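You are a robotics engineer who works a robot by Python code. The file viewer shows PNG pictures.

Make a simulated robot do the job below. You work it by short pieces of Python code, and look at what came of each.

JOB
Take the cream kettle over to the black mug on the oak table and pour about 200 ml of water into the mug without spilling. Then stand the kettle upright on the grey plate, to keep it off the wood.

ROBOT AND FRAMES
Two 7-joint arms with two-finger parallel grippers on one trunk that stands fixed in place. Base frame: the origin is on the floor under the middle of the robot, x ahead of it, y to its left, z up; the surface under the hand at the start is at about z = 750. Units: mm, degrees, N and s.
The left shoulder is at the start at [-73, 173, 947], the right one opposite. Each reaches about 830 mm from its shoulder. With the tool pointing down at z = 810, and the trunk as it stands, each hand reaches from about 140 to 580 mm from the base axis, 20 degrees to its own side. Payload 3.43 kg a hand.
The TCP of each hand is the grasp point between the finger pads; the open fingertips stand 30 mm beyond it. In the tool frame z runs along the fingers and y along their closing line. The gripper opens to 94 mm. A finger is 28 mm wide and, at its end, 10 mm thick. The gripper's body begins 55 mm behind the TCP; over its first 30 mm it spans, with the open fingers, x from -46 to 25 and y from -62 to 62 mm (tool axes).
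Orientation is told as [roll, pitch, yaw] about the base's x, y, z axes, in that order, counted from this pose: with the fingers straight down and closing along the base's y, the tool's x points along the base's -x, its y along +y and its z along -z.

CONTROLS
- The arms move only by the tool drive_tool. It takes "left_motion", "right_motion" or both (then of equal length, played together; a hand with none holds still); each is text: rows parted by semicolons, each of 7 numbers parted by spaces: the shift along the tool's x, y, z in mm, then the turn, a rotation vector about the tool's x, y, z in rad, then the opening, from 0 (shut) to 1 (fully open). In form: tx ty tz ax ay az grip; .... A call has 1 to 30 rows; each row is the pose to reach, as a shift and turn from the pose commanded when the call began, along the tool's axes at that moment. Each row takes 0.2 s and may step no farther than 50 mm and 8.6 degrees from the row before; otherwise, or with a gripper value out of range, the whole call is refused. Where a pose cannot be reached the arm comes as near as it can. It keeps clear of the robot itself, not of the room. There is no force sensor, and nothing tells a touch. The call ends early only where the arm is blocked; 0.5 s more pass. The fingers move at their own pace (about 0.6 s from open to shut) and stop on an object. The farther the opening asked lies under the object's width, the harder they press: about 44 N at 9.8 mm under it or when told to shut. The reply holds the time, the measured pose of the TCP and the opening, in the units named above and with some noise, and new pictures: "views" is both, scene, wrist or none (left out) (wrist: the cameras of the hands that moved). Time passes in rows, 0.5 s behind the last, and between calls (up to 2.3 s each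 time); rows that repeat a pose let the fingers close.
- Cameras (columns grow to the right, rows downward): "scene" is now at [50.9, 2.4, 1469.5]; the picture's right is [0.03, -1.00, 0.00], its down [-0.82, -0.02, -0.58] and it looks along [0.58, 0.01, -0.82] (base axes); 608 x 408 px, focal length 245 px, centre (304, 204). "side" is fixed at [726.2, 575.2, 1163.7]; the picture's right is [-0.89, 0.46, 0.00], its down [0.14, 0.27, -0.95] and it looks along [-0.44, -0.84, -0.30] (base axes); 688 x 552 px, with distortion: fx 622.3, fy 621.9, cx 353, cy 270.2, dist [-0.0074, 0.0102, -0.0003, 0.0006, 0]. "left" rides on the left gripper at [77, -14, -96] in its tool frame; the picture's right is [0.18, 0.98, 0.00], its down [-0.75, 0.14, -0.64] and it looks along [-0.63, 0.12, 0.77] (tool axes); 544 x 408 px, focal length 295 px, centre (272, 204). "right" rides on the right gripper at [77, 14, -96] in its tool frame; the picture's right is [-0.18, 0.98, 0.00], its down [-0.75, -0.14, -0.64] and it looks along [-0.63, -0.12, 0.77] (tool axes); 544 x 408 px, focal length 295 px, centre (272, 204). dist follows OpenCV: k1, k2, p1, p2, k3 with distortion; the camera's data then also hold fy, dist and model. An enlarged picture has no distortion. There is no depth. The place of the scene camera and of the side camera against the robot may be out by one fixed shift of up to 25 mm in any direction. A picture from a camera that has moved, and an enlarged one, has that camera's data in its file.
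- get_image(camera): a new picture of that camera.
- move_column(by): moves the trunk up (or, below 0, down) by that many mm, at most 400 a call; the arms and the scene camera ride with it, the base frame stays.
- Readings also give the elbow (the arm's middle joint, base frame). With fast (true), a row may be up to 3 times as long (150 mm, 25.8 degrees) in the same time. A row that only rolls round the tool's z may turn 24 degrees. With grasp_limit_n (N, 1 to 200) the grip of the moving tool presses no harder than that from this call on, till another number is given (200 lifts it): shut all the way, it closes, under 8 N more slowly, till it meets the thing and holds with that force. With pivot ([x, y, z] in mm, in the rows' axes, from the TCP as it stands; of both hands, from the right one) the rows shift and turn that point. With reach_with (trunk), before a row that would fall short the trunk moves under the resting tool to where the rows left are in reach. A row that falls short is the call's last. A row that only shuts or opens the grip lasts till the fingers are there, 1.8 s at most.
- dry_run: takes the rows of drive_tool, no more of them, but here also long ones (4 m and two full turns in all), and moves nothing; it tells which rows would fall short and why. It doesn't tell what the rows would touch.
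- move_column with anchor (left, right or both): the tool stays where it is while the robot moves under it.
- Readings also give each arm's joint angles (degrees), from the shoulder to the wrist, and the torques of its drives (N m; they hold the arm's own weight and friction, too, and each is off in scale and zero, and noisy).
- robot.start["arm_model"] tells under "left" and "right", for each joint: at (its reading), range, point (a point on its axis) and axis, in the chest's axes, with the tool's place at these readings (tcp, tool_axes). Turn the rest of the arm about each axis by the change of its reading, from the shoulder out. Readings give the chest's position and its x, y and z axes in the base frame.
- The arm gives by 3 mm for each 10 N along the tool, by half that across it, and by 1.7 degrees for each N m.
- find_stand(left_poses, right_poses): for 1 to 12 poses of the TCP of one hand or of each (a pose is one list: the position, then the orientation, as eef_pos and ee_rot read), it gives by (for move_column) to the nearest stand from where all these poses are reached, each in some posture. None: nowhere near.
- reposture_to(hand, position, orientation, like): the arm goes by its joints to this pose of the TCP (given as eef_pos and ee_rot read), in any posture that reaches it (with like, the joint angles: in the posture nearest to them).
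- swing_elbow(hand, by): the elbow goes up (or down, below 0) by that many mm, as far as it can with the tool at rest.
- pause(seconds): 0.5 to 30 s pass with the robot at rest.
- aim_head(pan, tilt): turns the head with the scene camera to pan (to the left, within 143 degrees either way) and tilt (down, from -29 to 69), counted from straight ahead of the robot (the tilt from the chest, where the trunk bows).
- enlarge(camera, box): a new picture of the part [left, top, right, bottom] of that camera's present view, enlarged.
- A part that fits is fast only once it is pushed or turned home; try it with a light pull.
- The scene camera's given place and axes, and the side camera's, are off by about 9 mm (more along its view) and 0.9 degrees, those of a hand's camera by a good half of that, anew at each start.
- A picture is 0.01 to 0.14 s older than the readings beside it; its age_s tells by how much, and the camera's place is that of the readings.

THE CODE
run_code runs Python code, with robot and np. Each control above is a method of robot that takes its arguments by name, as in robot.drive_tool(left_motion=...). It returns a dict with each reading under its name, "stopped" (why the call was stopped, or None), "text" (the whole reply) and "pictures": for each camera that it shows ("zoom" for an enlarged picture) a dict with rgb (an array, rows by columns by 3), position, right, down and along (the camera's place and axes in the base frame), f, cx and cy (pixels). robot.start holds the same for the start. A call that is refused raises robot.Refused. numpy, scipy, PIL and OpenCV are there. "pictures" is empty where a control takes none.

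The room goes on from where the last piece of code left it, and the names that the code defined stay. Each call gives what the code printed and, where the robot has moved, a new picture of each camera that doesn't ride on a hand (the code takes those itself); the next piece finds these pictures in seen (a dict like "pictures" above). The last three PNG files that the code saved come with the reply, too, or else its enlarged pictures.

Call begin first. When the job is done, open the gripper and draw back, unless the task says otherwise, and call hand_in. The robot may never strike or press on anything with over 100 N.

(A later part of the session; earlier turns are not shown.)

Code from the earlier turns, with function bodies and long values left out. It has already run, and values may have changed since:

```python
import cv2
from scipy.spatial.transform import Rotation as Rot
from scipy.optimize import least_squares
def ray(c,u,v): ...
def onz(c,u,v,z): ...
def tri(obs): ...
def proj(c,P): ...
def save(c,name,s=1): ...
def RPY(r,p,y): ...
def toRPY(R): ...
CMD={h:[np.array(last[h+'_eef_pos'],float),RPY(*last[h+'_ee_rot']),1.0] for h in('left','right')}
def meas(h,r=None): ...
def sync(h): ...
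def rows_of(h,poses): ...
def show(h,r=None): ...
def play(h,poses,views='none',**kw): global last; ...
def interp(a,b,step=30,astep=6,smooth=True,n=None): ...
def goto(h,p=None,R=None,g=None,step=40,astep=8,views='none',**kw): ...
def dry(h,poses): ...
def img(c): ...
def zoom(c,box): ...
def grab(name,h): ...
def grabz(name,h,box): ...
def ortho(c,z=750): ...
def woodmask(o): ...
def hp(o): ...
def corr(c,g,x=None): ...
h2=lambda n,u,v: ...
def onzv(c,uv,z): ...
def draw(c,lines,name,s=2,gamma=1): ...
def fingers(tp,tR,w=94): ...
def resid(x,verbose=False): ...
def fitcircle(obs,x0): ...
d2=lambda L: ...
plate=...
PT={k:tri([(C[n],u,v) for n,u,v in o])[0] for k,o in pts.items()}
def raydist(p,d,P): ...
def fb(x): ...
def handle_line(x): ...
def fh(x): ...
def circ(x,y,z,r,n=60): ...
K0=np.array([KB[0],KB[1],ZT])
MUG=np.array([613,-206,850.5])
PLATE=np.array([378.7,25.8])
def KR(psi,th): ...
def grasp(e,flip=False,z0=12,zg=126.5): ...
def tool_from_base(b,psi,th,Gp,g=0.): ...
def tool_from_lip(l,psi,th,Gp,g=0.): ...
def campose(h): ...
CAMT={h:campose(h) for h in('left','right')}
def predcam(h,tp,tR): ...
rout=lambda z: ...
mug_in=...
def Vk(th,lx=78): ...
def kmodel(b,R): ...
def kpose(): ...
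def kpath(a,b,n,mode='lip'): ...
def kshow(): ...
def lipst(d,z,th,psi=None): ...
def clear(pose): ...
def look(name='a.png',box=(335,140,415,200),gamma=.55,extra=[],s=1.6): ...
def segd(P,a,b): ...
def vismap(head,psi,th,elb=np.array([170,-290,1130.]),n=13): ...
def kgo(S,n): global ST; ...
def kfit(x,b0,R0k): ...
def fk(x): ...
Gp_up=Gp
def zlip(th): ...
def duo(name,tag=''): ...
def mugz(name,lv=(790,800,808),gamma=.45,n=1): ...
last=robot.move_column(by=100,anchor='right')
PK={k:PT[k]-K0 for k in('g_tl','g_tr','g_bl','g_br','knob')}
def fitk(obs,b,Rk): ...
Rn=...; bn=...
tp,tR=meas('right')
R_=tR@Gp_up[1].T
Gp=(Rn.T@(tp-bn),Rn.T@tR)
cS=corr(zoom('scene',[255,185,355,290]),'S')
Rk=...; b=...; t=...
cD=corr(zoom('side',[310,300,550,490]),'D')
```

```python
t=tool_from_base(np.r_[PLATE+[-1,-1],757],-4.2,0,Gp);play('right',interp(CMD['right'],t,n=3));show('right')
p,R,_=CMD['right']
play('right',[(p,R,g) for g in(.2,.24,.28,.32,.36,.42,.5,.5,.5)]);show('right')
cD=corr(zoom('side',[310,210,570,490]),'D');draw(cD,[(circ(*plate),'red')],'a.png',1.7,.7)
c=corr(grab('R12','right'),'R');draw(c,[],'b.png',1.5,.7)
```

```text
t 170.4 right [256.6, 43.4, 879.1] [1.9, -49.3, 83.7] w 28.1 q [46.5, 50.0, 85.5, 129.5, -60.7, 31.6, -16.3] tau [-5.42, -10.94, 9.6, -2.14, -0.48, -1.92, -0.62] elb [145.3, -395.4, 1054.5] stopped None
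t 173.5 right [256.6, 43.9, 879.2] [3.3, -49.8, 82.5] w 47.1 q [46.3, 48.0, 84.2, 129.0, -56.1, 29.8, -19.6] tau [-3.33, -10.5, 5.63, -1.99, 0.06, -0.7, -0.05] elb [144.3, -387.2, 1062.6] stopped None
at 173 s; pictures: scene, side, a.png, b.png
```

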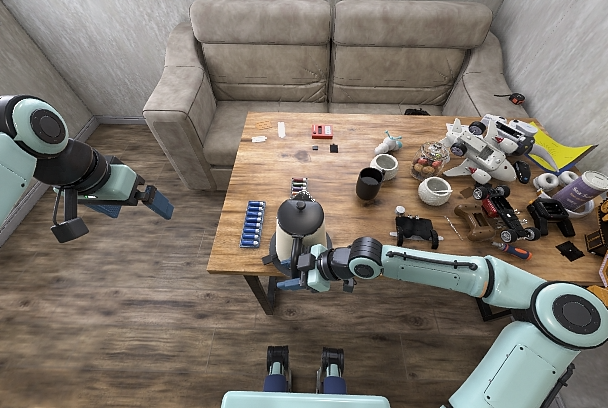

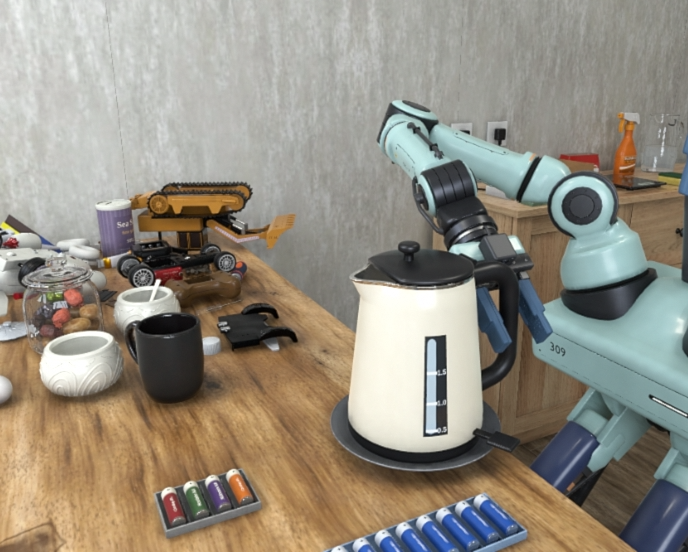

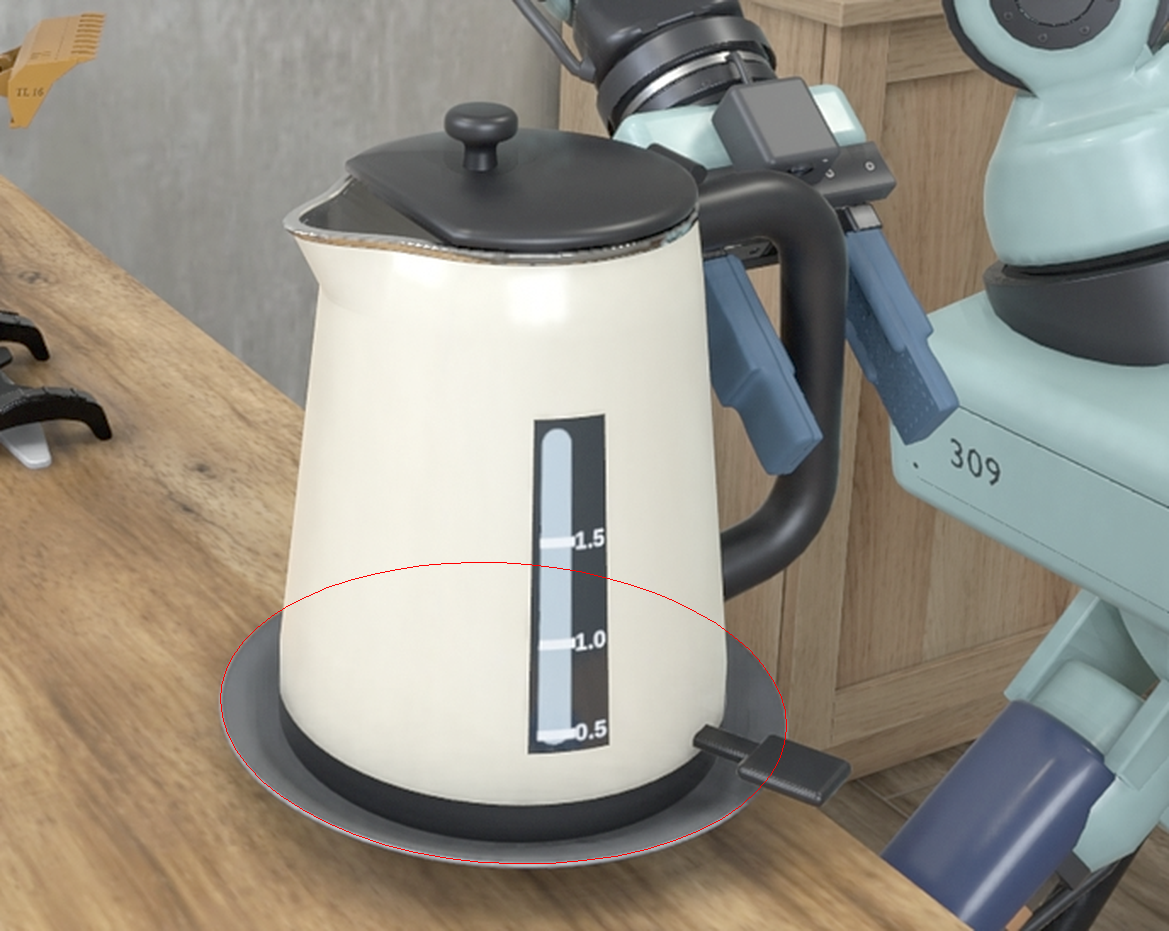

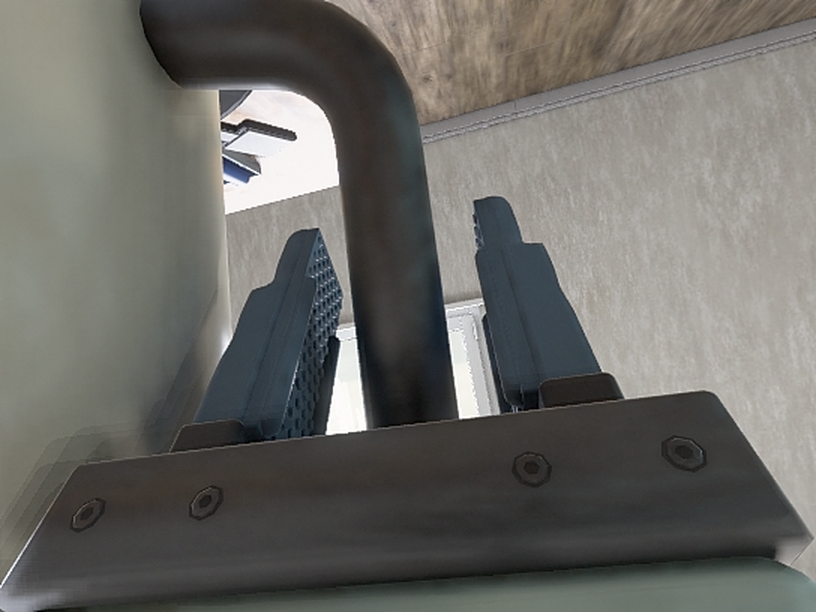

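```python
p,R,_=CMD['right']
r=dry('right',[(p-60*R[:,2],R,.5),(p-120*R[:,2],R,.5),(np.array([300,-200,1030.]),RPY(0,-35,80),1)])
goto('right',p-120*R[:,2],R,step=15)
goto('right',[300,-200,1030.],RPY(0,-35,80),g=1,step=30)
Rv=Rot.from_euler('y',-25,degrees=True).as_matrix()@RPY(0,-8,70)
cp=np.array([505,-290,1060.]);tp=cp-Rv@CAMT['right'][0];print(tp,proj(predcam('right',tp,Rv),[MUG]))
r=dry('right',[(tp,Rv,1)])
if 'every' in r['text']:
    goto('right',tp,Rv,step=30)
    c=corr(grab('R13','right'),'R');save(c,'a.png',1.8)
    u,v=proj(c,MUG)[0]
    cz=corr(zoom('right',[u-80,max(0,v-60),u+80,v+60]),'R');draw(cz,[(circ(*mug_in),'red'),(circ(MUG[0],MUG[1],806.5,37),'lime')],'b.png',2,.5)
```

```text
every row is in reach
t 176.4 right [251.8, -48.4, 955.2] [3.3, -49.8, 82.5] w 47.1 q [67.6, 52.0, 110.2, 126.1, -41.1, 50.8, -31.1] tau [-2.18, -8.91, 6.28, -2.92, 0.47, -0.41, -0.08] elb [72.0, -448.5, 1047.9] stopped None
t 178.7 right [300.1, -197.7, 1031.2] [0.0, -35.3, 80.1] w 93.5 q [75.9, 45.9, 120.5, 99.8, -37.9, 83.1, -42.6] tau [-2.05, -10.99, 5.79, -2.7, 0.42, -0.23, -0.06] elb [36.8, -445.6, 1085.4] stopped None
[ 581.7 -212.4 1003.7] [[310.6  39.2]]
every row is in reach
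t 182.1 right [583.5, -212.4, 1002.6] [-24.2, -15.8, 75.3] w 93.5 q [14.5, 50.1, 71.9, 36.8, -73.7, 80.0, -58.5] tau [-5.84, -17.86, 3.39, -0.88, -0.04, -0.44, -0.03] elb [210.4, -270.0, 1079.4] stopped None
at 182 s; pictures: scene, side, a.png, b.png
```

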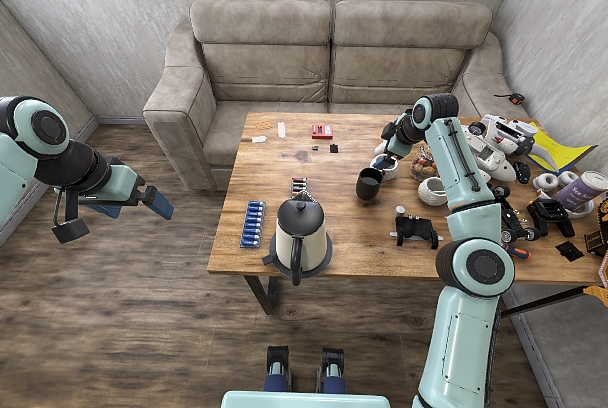

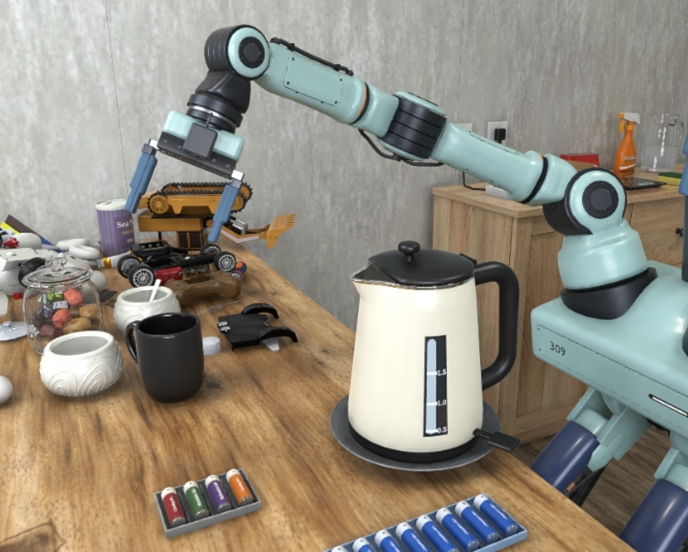

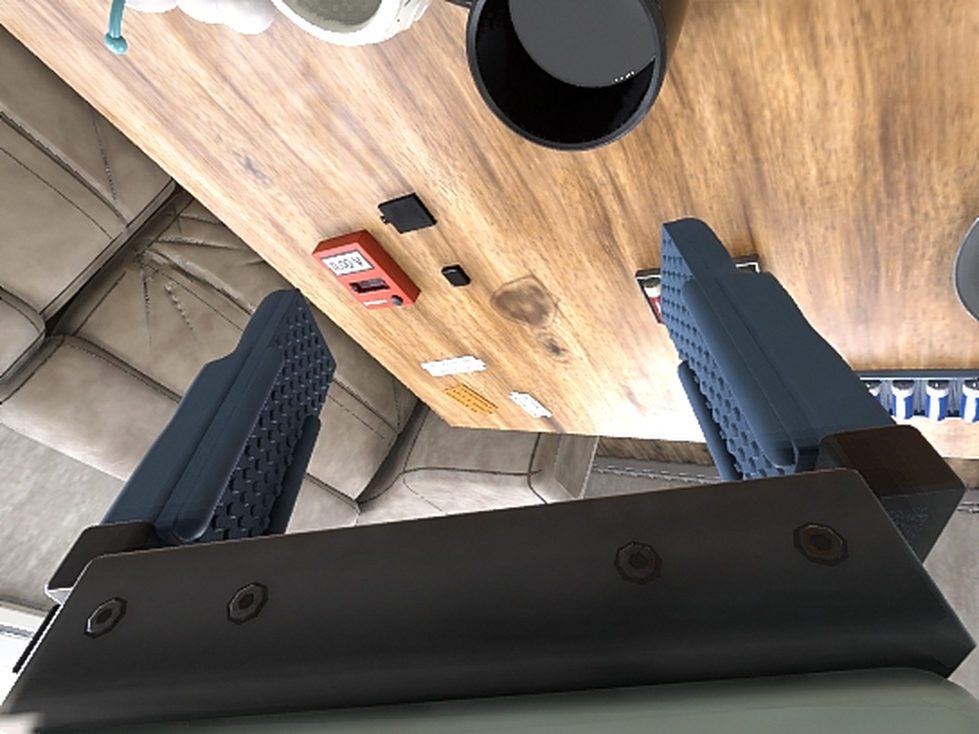

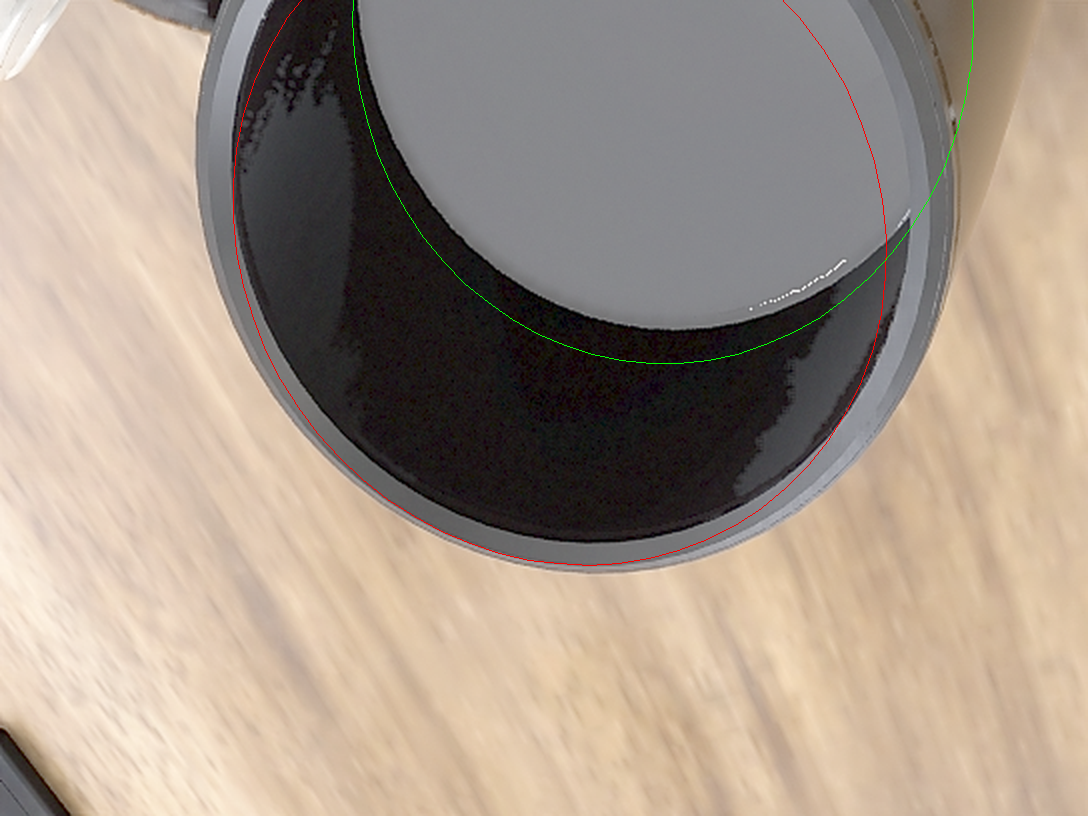

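```python
g=cv2.GaussianBlur(cz['rgb'].astype(np.float32).mean(2),(0,0),0.8)
dark=(g<18).astype(np.uint8)
def edge(u0,v0,angs,test,r0=20):
    out=[]
    for a in np.radians(angs):
        rr=np.arange(r0,300,.25);uu=u0+rr*np.cos(a);vv=v0+rr*np.sin(a);ok=(vv>1)&(vv<406)&(uu>1)&(uu<542)
        val=cv2.remap(g,(uu[ok]-.5).astype(np.float32)[None],(vv[ok]-.5).astype(np.float32)[None],cv2.INTER_LINEAR)[0]
        i=test(val)
        if i is not None: out.append((uu[ok][i],vv[ok][i]))
    return np.array(out)
def t_w(v):
    i=np.where(v<v[:20].mean()*.5)[0];return i[0] if len(i) else None
W=edge(335,30,np.arange(35,188,6),t_w)
Rm=np.array(d2([(231,160),(262,15),(262,340),(350,452),(470,522),(600,542),(740,512),(850,415),(902,290),(909,215)]))
P=onzv(cz,Rm,850.7);s=least_squares(lambda x:np.linalg.norm(P[:,:2]-x[:2],axis=1)-x[2],[613,-206,36]);print('rim',s.x,s.fun.std());cc=s.x[:2]
s=least_squares(lambda x:np.linalg.norm(onzv(cz,W,x[0])[:,:2]-cc,axis=1)-x[1],[806,36]);print('water z,r',s.x,s.fun.std())
zz=np.arange(756,s.x[0],.1);print('ml',(np.pi*np.interp(zz,[756,759,764,775,785,795,807],[27,30.5,33,35,36.2,36.8,37.2])**2).sum()*.1/1000)
goto('right',[330,-300,1100.],RPY(0,-15,40),step=35)
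last=robot.pause(seconds=2);show('right')
save(zoom('scene',[235,150,445,295]),'a.png',2);save(zoom('side',[20,230,540,500]),'b.png',2)
```

```text
rim [ 610.8 -209.1   37. ] 0.4420454377787422
water z,r [802.7  38.2] 0.046859246601930846
ml 178.16373895324028
t 185.1 right [331.8, -299.1, 1101.6] [-0.2, -15.0, 40.0] w 93.5 q [81.1, 24.1, 113.5, 77.6, -41.1, 94.8, -23.1] tau [-2.93, -10.11, 4.36, -3.62, 0.23, 0.01, -0.09] elb [17.0, -381.0, 1180.8] stopped None
t 187.1 right [331.6, -300.3, 1102.3] [0.0, -14.7, 40.1] w 93.5 q [81.0, 24.1, 113.3, 77.4, -41.2, 94.9, -23.3] tau [-2.3, -9.14, 4.86, -4.37, 0.05, -0.01, -0.06] elb [19.3, -383.2, 1179.1] stopped None
at 187 s; pictures: scene, side, a.png, b.png
```

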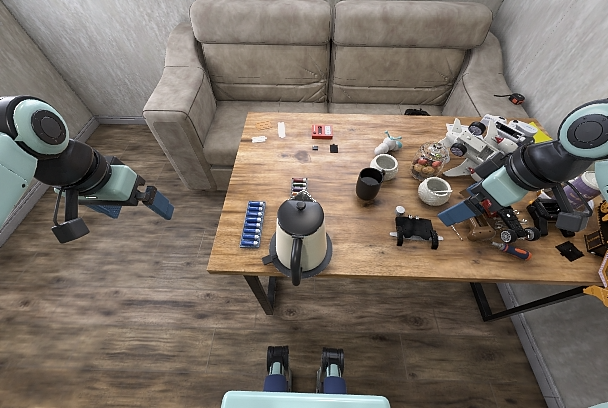

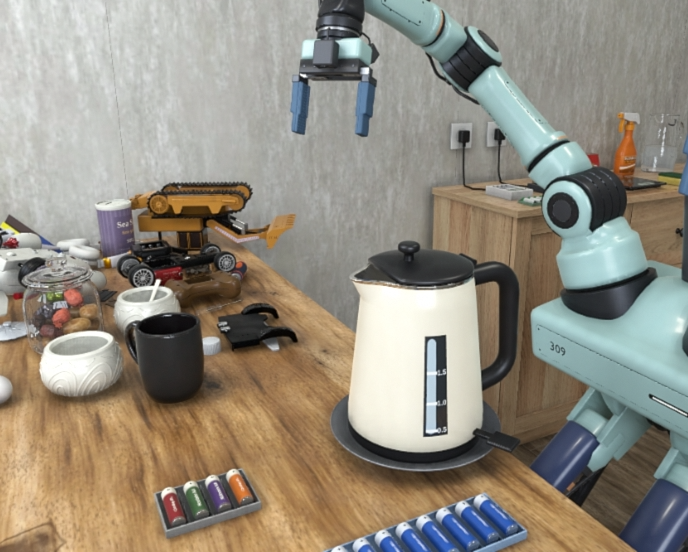

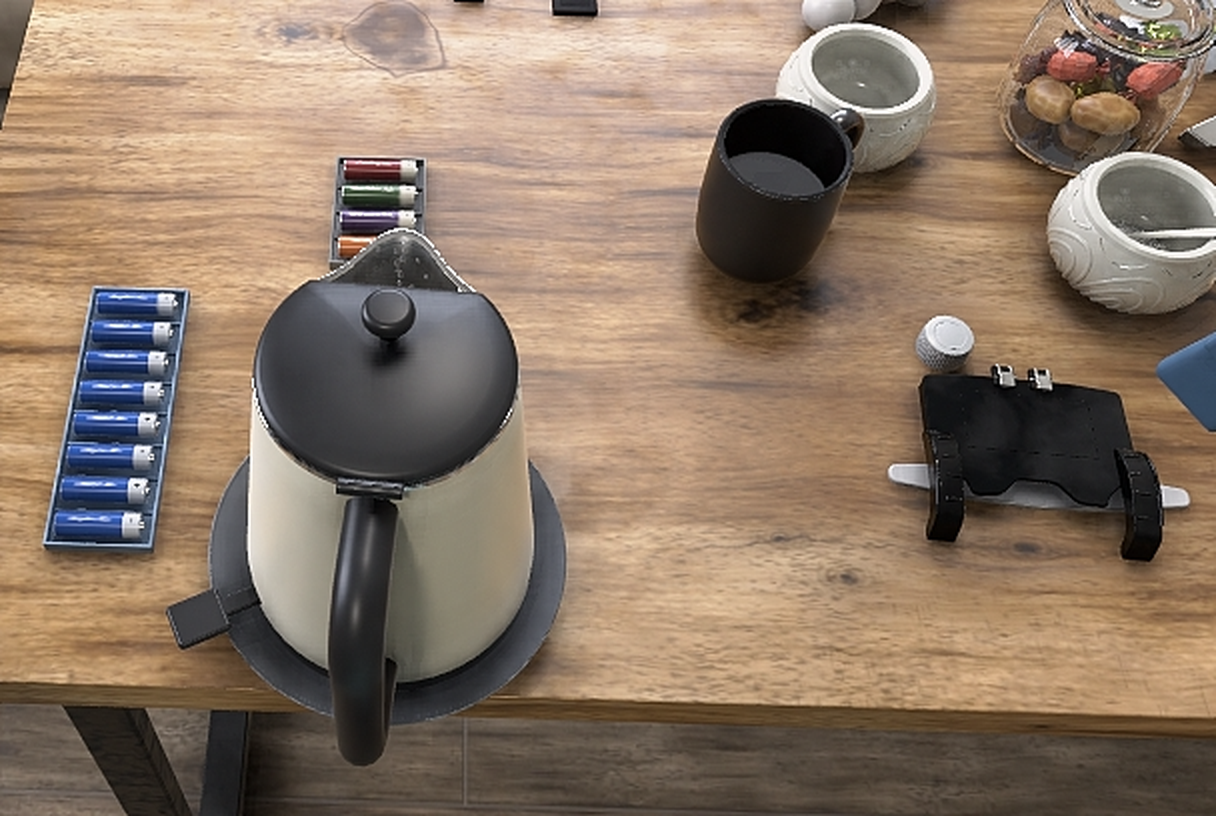

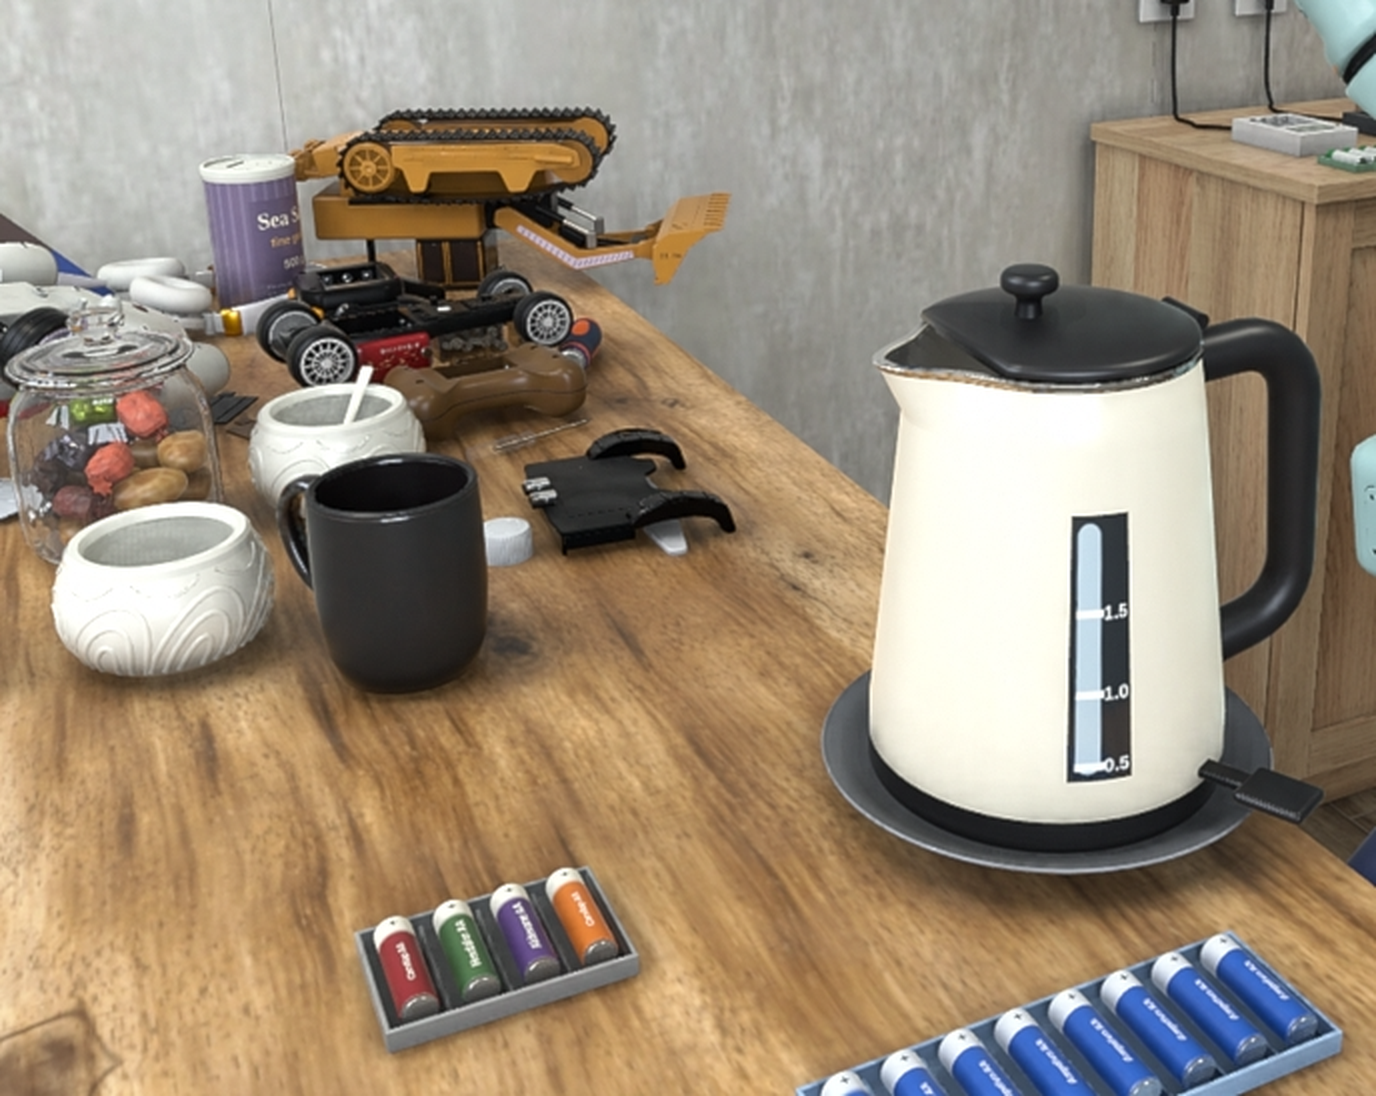

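Request:
hand_in()

```text
Handed in.
```

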